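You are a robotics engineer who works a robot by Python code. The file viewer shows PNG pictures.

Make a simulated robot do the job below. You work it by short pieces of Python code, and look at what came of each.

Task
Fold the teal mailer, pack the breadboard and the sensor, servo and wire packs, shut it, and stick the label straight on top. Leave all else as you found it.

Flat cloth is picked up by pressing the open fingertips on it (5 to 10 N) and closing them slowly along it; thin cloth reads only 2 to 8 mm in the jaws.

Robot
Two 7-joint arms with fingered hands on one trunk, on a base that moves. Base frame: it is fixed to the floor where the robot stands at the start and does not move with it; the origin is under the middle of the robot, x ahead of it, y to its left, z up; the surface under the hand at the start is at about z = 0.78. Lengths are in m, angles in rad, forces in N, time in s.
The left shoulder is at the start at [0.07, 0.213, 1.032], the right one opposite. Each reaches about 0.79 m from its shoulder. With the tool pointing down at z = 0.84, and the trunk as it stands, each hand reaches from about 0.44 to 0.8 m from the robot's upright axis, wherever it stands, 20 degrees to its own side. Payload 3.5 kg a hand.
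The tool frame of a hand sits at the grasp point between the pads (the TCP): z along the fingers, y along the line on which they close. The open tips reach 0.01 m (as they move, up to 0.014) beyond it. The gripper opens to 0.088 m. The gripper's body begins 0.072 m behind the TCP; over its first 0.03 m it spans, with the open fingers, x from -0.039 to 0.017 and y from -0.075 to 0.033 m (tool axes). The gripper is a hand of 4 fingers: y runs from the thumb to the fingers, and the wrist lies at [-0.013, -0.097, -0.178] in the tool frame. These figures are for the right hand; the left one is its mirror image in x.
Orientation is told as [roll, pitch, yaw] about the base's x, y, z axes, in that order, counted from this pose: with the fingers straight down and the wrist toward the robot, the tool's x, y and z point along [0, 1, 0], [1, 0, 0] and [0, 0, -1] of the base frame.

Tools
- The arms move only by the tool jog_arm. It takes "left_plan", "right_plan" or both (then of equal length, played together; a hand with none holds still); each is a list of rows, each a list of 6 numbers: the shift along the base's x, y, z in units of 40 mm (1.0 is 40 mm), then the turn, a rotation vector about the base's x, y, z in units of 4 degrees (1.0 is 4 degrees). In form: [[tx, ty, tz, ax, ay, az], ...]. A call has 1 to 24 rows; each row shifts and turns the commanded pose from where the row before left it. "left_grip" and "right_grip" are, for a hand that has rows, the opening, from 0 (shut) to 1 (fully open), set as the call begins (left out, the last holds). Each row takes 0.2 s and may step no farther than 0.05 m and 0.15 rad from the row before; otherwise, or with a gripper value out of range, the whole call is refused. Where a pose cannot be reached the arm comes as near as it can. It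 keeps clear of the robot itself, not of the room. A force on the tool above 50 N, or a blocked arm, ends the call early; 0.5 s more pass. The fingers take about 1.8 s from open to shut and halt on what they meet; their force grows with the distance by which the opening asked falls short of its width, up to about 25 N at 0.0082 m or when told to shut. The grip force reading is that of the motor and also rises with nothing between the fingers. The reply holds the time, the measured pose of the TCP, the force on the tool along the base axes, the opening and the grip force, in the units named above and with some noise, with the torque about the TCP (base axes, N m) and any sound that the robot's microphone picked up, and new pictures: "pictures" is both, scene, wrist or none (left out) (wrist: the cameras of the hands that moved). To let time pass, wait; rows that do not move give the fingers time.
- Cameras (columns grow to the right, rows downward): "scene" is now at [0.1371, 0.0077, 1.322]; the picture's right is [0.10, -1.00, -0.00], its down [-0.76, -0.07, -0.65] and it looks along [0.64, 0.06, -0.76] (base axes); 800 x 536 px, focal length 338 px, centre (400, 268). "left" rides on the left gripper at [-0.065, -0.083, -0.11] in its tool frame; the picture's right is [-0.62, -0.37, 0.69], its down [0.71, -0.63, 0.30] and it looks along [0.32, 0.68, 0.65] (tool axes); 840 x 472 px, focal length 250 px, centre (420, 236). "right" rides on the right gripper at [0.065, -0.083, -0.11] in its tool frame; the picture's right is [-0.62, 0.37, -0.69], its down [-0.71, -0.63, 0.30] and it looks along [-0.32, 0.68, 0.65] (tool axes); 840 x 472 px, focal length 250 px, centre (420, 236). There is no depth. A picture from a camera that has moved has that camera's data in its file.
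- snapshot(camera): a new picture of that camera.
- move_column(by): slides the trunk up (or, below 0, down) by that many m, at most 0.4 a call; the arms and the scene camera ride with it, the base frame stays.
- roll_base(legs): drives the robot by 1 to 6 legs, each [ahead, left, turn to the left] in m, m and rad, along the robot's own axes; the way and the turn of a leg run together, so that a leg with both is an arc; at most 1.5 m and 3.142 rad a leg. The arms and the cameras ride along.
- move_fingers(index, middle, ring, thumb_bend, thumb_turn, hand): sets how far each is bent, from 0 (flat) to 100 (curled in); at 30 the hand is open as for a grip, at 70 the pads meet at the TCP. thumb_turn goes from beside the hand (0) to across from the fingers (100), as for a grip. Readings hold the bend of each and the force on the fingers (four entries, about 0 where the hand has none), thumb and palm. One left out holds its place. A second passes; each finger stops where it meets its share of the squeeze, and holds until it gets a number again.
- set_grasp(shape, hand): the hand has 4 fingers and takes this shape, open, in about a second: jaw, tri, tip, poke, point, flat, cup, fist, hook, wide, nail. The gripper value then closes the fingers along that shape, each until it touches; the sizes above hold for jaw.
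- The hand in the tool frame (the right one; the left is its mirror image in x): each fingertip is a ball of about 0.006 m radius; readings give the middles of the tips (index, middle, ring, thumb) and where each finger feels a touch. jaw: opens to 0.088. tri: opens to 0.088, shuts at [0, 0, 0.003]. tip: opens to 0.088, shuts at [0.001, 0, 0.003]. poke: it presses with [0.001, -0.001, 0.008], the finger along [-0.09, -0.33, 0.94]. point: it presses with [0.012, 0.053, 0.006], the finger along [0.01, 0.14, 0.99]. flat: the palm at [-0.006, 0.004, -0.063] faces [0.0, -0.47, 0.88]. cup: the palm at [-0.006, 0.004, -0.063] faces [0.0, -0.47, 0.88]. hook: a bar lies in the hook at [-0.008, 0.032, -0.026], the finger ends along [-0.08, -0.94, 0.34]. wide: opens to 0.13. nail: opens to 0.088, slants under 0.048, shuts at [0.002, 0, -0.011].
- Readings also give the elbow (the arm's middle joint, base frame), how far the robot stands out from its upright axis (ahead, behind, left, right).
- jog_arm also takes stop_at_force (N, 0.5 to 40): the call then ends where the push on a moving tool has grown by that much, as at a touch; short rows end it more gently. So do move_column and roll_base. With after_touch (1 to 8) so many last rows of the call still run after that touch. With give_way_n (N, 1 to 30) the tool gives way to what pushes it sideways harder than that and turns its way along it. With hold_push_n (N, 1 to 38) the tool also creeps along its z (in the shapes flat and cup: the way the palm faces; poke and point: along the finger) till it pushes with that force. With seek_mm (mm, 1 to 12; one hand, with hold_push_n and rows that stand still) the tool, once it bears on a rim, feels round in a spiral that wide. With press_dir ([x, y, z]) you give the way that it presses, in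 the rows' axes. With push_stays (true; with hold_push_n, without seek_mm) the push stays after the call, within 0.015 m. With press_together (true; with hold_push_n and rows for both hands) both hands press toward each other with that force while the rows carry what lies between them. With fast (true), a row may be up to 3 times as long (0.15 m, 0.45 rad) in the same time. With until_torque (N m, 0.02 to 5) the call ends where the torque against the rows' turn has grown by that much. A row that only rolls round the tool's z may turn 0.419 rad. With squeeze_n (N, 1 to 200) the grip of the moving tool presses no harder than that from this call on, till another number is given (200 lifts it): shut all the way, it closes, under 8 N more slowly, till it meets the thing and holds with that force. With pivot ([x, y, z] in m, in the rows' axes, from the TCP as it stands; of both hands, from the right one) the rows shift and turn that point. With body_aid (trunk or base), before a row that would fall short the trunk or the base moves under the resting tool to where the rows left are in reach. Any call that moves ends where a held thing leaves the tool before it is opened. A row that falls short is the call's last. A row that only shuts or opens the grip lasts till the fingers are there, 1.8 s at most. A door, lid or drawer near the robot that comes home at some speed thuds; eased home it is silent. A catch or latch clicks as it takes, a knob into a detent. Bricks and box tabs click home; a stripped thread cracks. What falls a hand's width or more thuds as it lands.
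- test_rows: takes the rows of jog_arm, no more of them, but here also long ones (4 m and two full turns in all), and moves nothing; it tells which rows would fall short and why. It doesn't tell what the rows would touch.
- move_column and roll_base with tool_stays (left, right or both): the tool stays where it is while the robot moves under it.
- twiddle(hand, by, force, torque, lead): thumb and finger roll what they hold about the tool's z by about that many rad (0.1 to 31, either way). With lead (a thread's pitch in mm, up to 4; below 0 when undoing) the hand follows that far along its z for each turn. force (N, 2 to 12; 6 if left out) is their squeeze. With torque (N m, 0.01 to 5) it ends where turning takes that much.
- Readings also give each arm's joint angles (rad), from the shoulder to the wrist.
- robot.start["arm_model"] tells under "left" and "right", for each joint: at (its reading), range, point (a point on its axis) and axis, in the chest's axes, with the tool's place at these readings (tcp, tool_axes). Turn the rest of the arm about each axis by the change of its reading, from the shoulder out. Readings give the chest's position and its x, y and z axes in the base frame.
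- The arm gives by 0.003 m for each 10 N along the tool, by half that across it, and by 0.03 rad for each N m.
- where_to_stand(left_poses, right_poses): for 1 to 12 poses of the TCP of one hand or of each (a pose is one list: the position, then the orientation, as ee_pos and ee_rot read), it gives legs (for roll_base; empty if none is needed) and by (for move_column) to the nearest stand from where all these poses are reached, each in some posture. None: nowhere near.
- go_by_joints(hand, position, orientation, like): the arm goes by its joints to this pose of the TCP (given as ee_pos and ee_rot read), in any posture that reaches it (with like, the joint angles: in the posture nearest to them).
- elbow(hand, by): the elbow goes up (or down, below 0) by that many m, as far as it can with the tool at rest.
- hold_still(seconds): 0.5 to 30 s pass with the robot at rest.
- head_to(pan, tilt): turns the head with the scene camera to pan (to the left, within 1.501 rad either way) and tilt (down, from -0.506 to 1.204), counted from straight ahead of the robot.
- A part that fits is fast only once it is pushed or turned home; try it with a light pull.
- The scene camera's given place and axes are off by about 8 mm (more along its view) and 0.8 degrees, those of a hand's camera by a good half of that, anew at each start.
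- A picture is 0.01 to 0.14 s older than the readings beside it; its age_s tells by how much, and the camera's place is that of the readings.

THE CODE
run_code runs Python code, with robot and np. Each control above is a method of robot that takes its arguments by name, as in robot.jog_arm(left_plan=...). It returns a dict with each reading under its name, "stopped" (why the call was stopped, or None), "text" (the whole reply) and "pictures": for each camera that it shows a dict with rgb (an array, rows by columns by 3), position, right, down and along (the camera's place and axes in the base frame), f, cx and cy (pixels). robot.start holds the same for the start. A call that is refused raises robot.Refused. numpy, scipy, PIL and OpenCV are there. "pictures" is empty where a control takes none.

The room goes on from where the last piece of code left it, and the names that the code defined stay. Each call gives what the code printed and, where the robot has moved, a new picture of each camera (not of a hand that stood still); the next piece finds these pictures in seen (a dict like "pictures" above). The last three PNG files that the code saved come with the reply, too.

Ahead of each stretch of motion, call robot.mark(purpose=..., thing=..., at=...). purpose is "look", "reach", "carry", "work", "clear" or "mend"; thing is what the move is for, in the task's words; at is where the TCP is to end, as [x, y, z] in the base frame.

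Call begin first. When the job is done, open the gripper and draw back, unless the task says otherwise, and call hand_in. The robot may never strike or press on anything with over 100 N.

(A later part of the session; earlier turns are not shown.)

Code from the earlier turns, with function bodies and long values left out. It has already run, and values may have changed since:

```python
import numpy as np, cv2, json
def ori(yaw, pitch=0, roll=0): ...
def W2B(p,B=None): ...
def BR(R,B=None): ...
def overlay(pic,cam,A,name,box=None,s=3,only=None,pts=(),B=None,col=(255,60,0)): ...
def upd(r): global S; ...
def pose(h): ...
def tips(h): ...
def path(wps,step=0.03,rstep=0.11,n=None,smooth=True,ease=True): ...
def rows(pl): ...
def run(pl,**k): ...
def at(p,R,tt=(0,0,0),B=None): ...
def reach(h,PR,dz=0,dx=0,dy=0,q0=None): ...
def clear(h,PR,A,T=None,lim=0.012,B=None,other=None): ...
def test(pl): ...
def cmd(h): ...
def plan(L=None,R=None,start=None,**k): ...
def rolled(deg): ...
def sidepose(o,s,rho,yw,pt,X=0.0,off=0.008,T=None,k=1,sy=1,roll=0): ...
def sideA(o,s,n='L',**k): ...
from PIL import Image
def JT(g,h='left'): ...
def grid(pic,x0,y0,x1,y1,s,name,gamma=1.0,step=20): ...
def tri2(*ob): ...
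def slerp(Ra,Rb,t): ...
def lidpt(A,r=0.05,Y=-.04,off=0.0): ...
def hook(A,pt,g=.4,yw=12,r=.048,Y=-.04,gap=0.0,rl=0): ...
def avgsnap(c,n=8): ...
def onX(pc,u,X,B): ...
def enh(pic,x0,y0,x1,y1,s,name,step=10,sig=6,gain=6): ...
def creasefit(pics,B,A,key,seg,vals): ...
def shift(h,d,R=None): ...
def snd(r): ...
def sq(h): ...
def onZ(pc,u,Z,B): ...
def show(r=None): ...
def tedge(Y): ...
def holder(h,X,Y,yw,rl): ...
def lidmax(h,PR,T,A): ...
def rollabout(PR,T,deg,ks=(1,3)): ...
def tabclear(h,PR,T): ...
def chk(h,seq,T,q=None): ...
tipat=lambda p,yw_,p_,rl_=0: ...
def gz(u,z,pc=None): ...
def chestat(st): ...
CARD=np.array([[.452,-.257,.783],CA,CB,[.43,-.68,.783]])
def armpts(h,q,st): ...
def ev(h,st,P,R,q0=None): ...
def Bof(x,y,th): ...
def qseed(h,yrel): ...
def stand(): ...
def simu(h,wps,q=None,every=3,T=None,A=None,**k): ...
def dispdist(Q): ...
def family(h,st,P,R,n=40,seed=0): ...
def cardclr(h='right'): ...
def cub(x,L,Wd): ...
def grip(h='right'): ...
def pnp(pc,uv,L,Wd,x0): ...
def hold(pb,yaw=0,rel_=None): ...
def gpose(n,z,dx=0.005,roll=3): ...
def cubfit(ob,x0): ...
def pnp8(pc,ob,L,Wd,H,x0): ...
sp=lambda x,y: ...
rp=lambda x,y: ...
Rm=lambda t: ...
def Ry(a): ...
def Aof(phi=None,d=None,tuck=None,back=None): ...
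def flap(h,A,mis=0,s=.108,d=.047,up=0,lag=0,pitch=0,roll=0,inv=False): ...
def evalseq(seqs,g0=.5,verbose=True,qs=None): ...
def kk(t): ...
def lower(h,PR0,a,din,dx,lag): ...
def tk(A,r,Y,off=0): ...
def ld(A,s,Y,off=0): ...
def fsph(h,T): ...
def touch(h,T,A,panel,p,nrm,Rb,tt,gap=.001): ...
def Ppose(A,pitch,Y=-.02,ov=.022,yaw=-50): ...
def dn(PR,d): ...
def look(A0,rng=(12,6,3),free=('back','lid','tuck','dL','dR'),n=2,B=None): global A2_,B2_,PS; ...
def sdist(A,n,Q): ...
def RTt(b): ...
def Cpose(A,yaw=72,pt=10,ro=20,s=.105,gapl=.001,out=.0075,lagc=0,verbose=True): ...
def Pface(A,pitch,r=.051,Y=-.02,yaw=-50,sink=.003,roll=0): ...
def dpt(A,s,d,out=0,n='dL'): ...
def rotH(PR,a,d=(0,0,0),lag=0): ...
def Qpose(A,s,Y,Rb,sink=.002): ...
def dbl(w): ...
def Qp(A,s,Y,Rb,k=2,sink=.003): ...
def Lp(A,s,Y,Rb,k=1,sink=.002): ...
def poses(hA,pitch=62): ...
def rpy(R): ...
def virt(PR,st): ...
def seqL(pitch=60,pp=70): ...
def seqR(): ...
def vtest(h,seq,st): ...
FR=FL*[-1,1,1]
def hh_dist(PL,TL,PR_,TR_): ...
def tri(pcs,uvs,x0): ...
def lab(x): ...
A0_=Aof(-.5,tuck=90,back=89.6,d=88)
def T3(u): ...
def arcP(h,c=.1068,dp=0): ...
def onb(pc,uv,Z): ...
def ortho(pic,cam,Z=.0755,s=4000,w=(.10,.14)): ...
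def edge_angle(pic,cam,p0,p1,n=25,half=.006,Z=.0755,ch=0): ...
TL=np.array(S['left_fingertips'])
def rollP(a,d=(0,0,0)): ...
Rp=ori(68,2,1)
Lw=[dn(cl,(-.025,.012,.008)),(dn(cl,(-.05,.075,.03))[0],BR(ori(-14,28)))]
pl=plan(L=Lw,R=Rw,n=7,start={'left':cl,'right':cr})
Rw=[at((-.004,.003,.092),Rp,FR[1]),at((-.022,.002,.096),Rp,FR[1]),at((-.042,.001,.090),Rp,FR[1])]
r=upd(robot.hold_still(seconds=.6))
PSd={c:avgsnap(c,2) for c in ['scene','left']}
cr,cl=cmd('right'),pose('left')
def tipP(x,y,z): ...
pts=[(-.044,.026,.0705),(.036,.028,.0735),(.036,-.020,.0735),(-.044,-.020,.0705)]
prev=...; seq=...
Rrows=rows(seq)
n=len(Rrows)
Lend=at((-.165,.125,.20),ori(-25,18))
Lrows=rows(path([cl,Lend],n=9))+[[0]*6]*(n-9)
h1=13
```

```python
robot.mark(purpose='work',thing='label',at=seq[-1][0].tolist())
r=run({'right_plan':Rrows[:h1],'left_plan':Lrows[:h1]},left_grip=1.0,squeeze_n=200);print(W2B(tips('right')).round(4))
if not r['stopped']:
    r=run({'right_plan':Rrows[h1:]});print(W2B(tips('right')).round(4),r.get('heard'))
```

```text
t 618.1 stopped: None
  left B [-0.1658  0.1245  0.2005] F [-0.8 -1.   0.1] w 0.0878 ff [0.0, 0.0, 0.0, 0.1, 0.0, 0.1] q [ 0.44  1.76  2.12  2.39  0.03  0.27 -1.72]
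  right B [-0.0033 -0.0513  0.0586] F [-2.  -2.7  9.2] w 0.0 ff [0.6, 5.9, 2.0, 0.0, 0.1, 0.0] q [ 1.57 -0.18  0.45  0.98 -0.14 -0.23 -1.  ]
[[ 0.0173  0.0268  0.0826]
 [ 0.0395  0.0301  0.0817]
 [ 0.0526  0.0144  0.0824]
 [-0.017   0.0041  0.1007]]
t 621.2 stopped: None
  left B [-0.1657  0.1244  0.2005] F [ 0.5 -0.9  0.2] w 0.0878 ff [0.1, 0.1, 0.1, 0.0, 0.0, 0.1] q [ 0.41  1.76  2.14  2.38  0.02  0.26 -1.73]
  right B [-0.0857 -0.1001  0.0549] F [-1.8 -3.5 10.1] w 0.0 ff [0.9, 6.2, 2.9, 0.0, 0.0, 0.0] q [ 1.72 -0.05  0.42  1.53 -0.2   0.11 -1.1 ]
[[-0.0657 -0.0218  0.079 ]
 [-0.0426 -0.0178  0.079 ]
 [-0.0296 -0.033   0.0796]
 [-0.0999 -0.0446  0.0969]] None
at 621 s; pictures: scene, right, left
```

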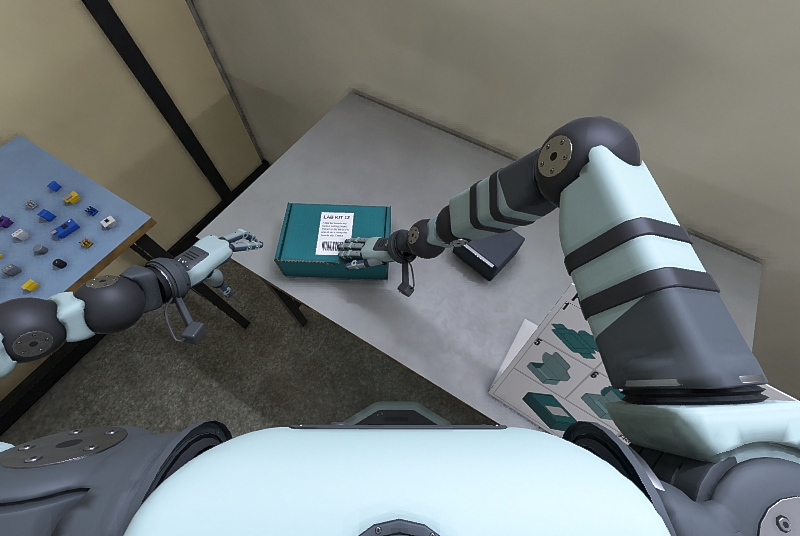

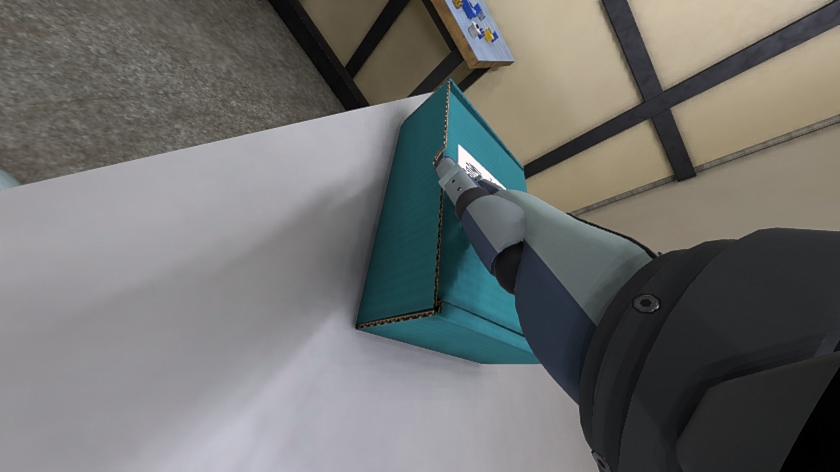

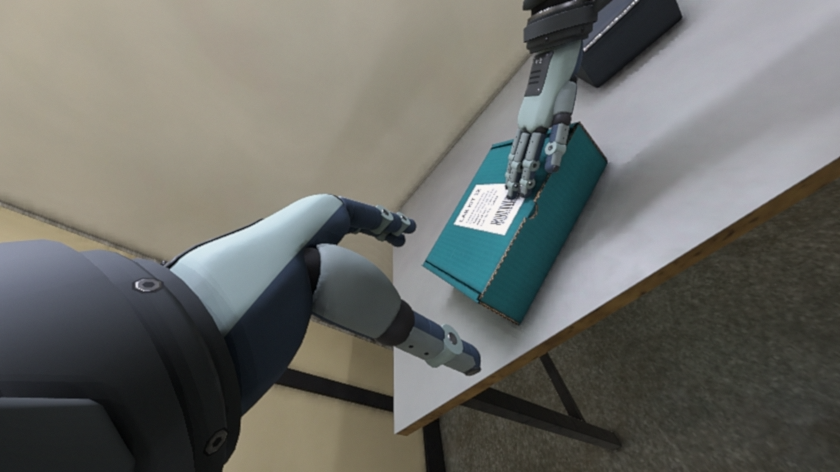

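```python
cr=cmd('right')
Rw=[dn(cr,(0,-.002,.03)),at((.0,-.14,.24),ori(58,-8,0),FR[1])]
q=simu('right',[cr]+Rw,every=3,T=FR,A=A0_)
pl=plan(R=Rw,start={'right':cr})
if test(pl):
    robot.mark(purpose='clear',thing='label',at=Rw[-1][0].tolist())
    r=run(pl,right_grip=1.0)
    r=upd(robot.set_grasp(shape='jaw',hand='right'));print(r['right_width'],r['left_width'],cardclr())
    PSf={c:avgsnap(c,6) for c in ['scene','right','left']}
    Image.fromarray(ortho(PSf['scene'],'scene')).save('s.png');Image.fromarray(ortho(PSf['right'],'right')).save('r.png')
    overlay(PSf['left'],'left',None,'l.png',box=(400,100,630,340),s=4.5)
```

```text
0 [0.568 0.073 0.835] m0.48 card 0.117 hand-card 0.196 disp 0.123 body 0.18 el [ 0.6  -0.21  1.24] [ 1.64  0.08  0.61  1.52 -0.03  0.1  -1.26] tip1/lid:-6 tip0/lid:-5 tip2/lid:-4 tip0/tuck:3 tip0/front:6 f1/lid:8
3 [0.574 0.065 0.899] m0.53 card 0.151 hand-card 0.198 disp 0.169 body 0.18 el [ 0.61 -0.23  1.3 ] [ 1.83  0.13  0.68  1.69  0.1   0.09 -1.15] 
6 [0.603 0.031 0.97 ] m0.63 card 0.185 hand-card 0.203 disp 0.196 body 0.17 el [ 0.6  -0.26  1.36] [ 2.05  0.23  0.69  1.8   0.23 -0.03 -1.03] 
9 [ 0.645 -0.014  1.018] m0.69 card 0.203 hand-card 0.200 disp 0.197 body 0.17 el [ 0.59 -0.3   1.4 ] [ 2.21  0.34  0.65  1.83  0.31 -0.19 -1.02] 
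9 rows: ok
t 624.2 stopped: None
  left B [-0.164   0.1247  0.2007] F [-0.5  0.1  0.2] w 0.0878 ff [0.0, 0.0, 0.1, 0.0, 0.0, 0.0] q [ 0.41  1.77  2.14  2.39  0.02  0.26 -1.72]
  right B [-0.0539 -0.2112  0.2333] F [0.2 0.9 0.1] w 0.0806 ff [0.0, 0.1, 0.0, 0.0, 0.0, 0.0] q [ 2.32  0.15  0.41  1.82  0.04 -0.25 -0.87]
0.084 0.0878 0.207
at 625 s; pictures: scene, right, s.png, r.png, l.png
```

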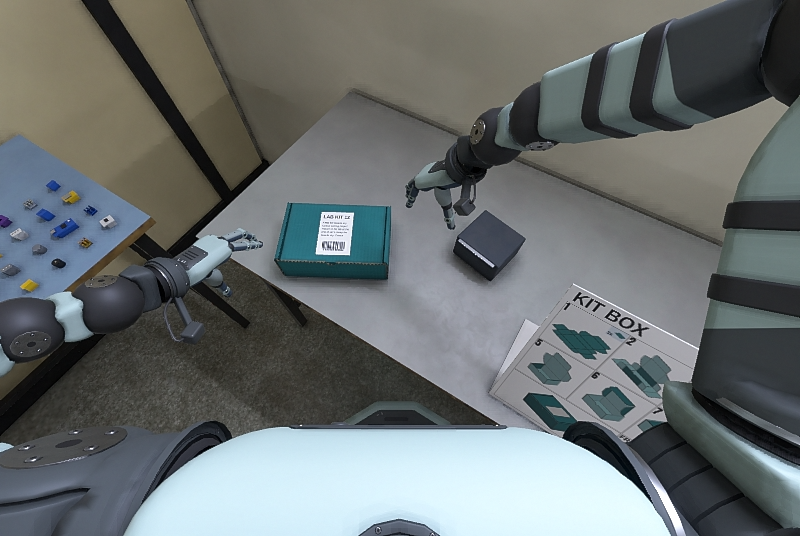

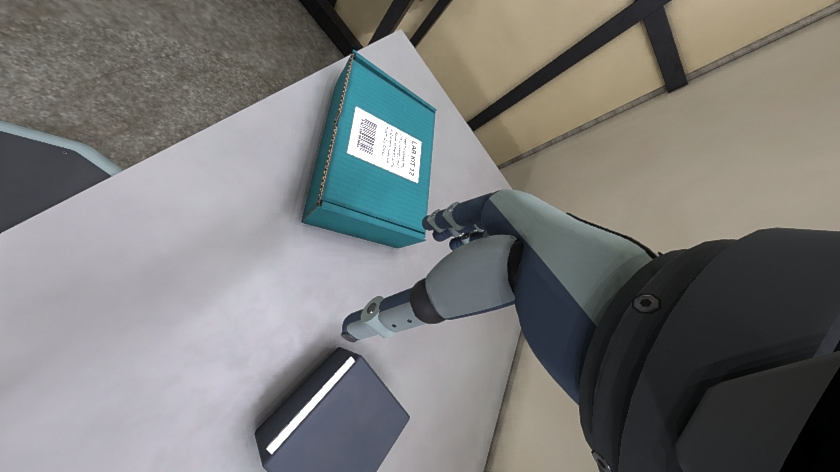

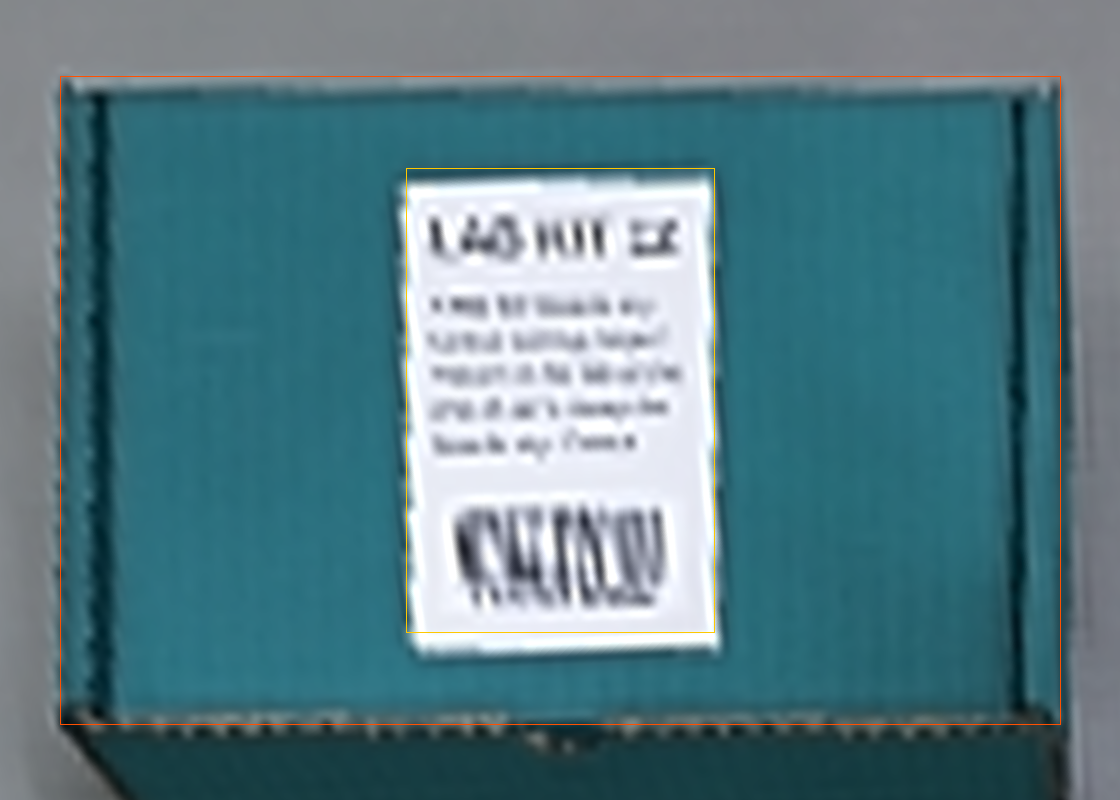

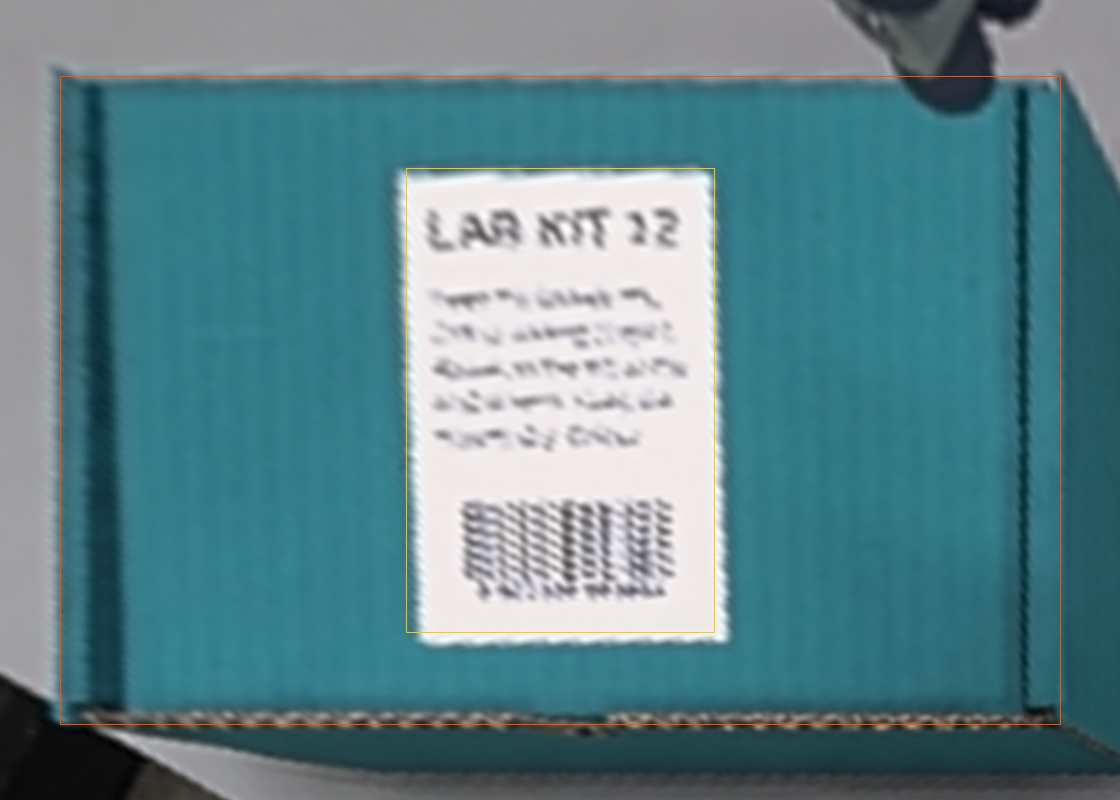

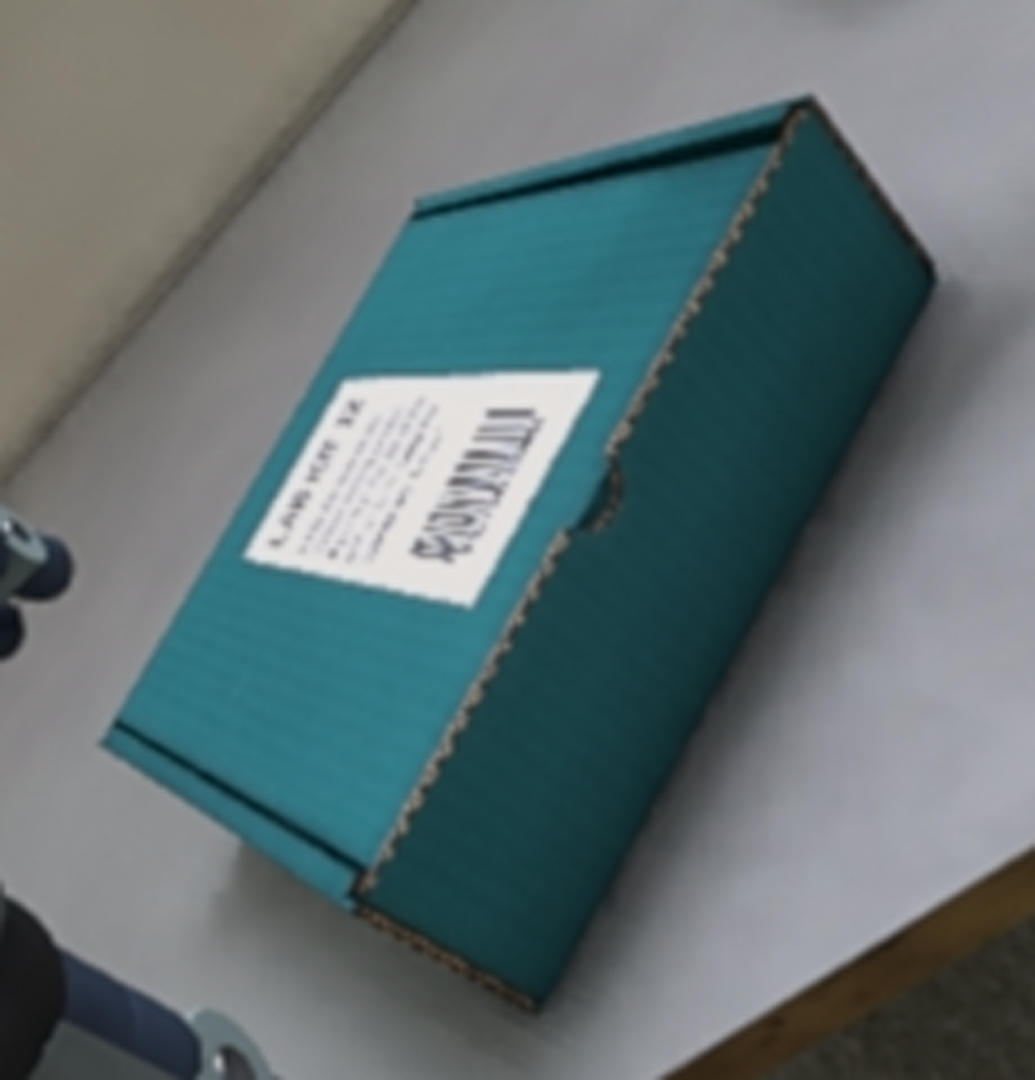

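```python
r=upd(robot.hold_still(seconds=4))
PSg={c:avgsnap(c,6) for c in ['scene','right','left']}
for c in ['scene','right']:
    print(c,'label L/R/far/near',[edge_angle(PSg[c],c,*e,half=.005)[0] for e in [((.05,.039),(-.055,.037)),((.05,-.039),(-.055,-.041)),((.056,.033),(.056,-.033)),((-.061,.031),(-.061,-.035))]],'box back',edge_angle(PSg[c],c,(.078,.10),(.078,-.07),half=.005)[0])
for c in ['scene','right','left']:
    d=np.abs(PSg[c]['rgb'].astype(int)-PSf[c]['rgb']).max(2);print(c,'changed px',(d>40).sum())
print('dispenser top, then and now');DC=np.array([[0.831,-0.082,.852],[0.797,-0.195,.852],[0.696,-0.166,.852],[0.730,-0.054,.852]])
overlay(PSg['scene'],'scene',None,'s.png',box=(240,170,720,440),s=2.6,pts=list(DC)+list(CARD))
print(r['stops so far'] if 'stops so far' in r else '',r.get('heard'))
```

```text
scene label L/R/far/near [0.07, -0.27, 0.25, 1.57] box back -0.08
right label L/R/far/near [1.62, 0.77, 0.82, 0.8] box back -0.22
scene changed px 382
right changed px 5176
left changed px 168
dispenser top, then and now
1, the hardest at 52 N None
at 629 s; pictures: scene, right, s.png
```

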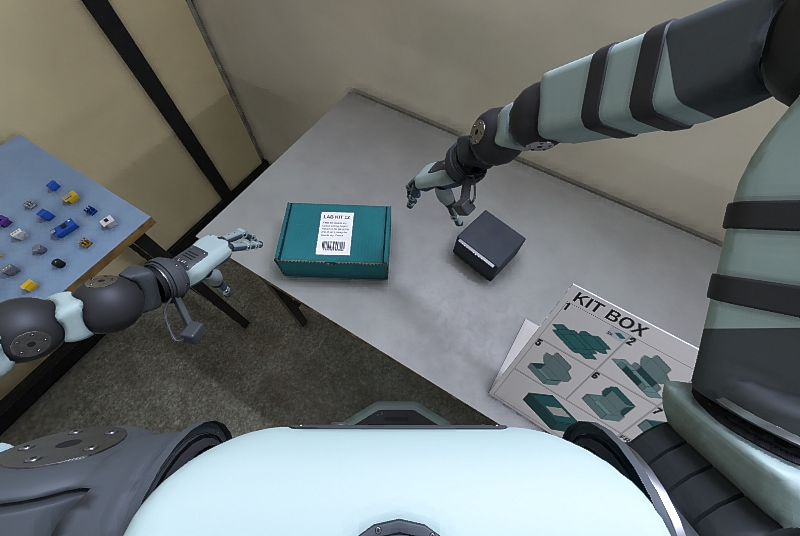

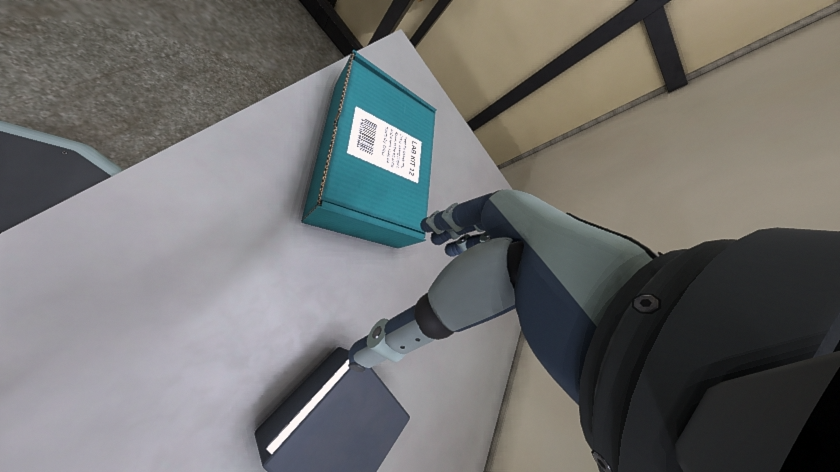

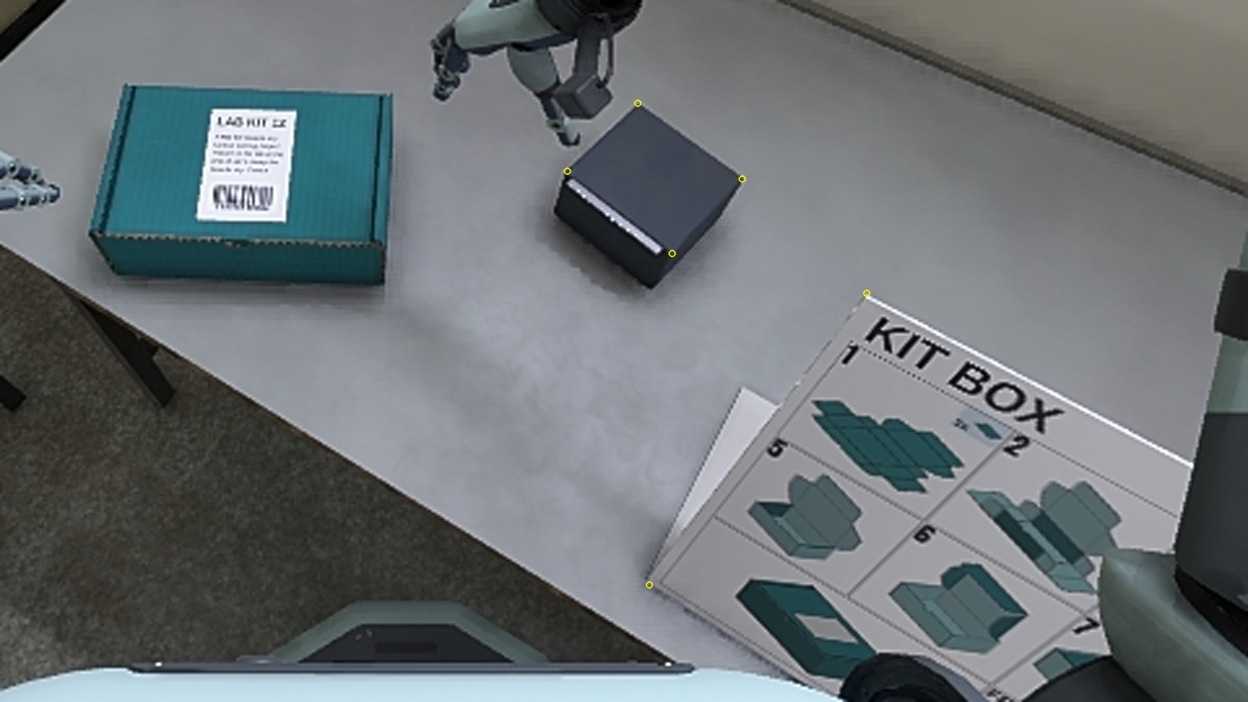

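Request:
hand_in()

```text
Handed in.
```

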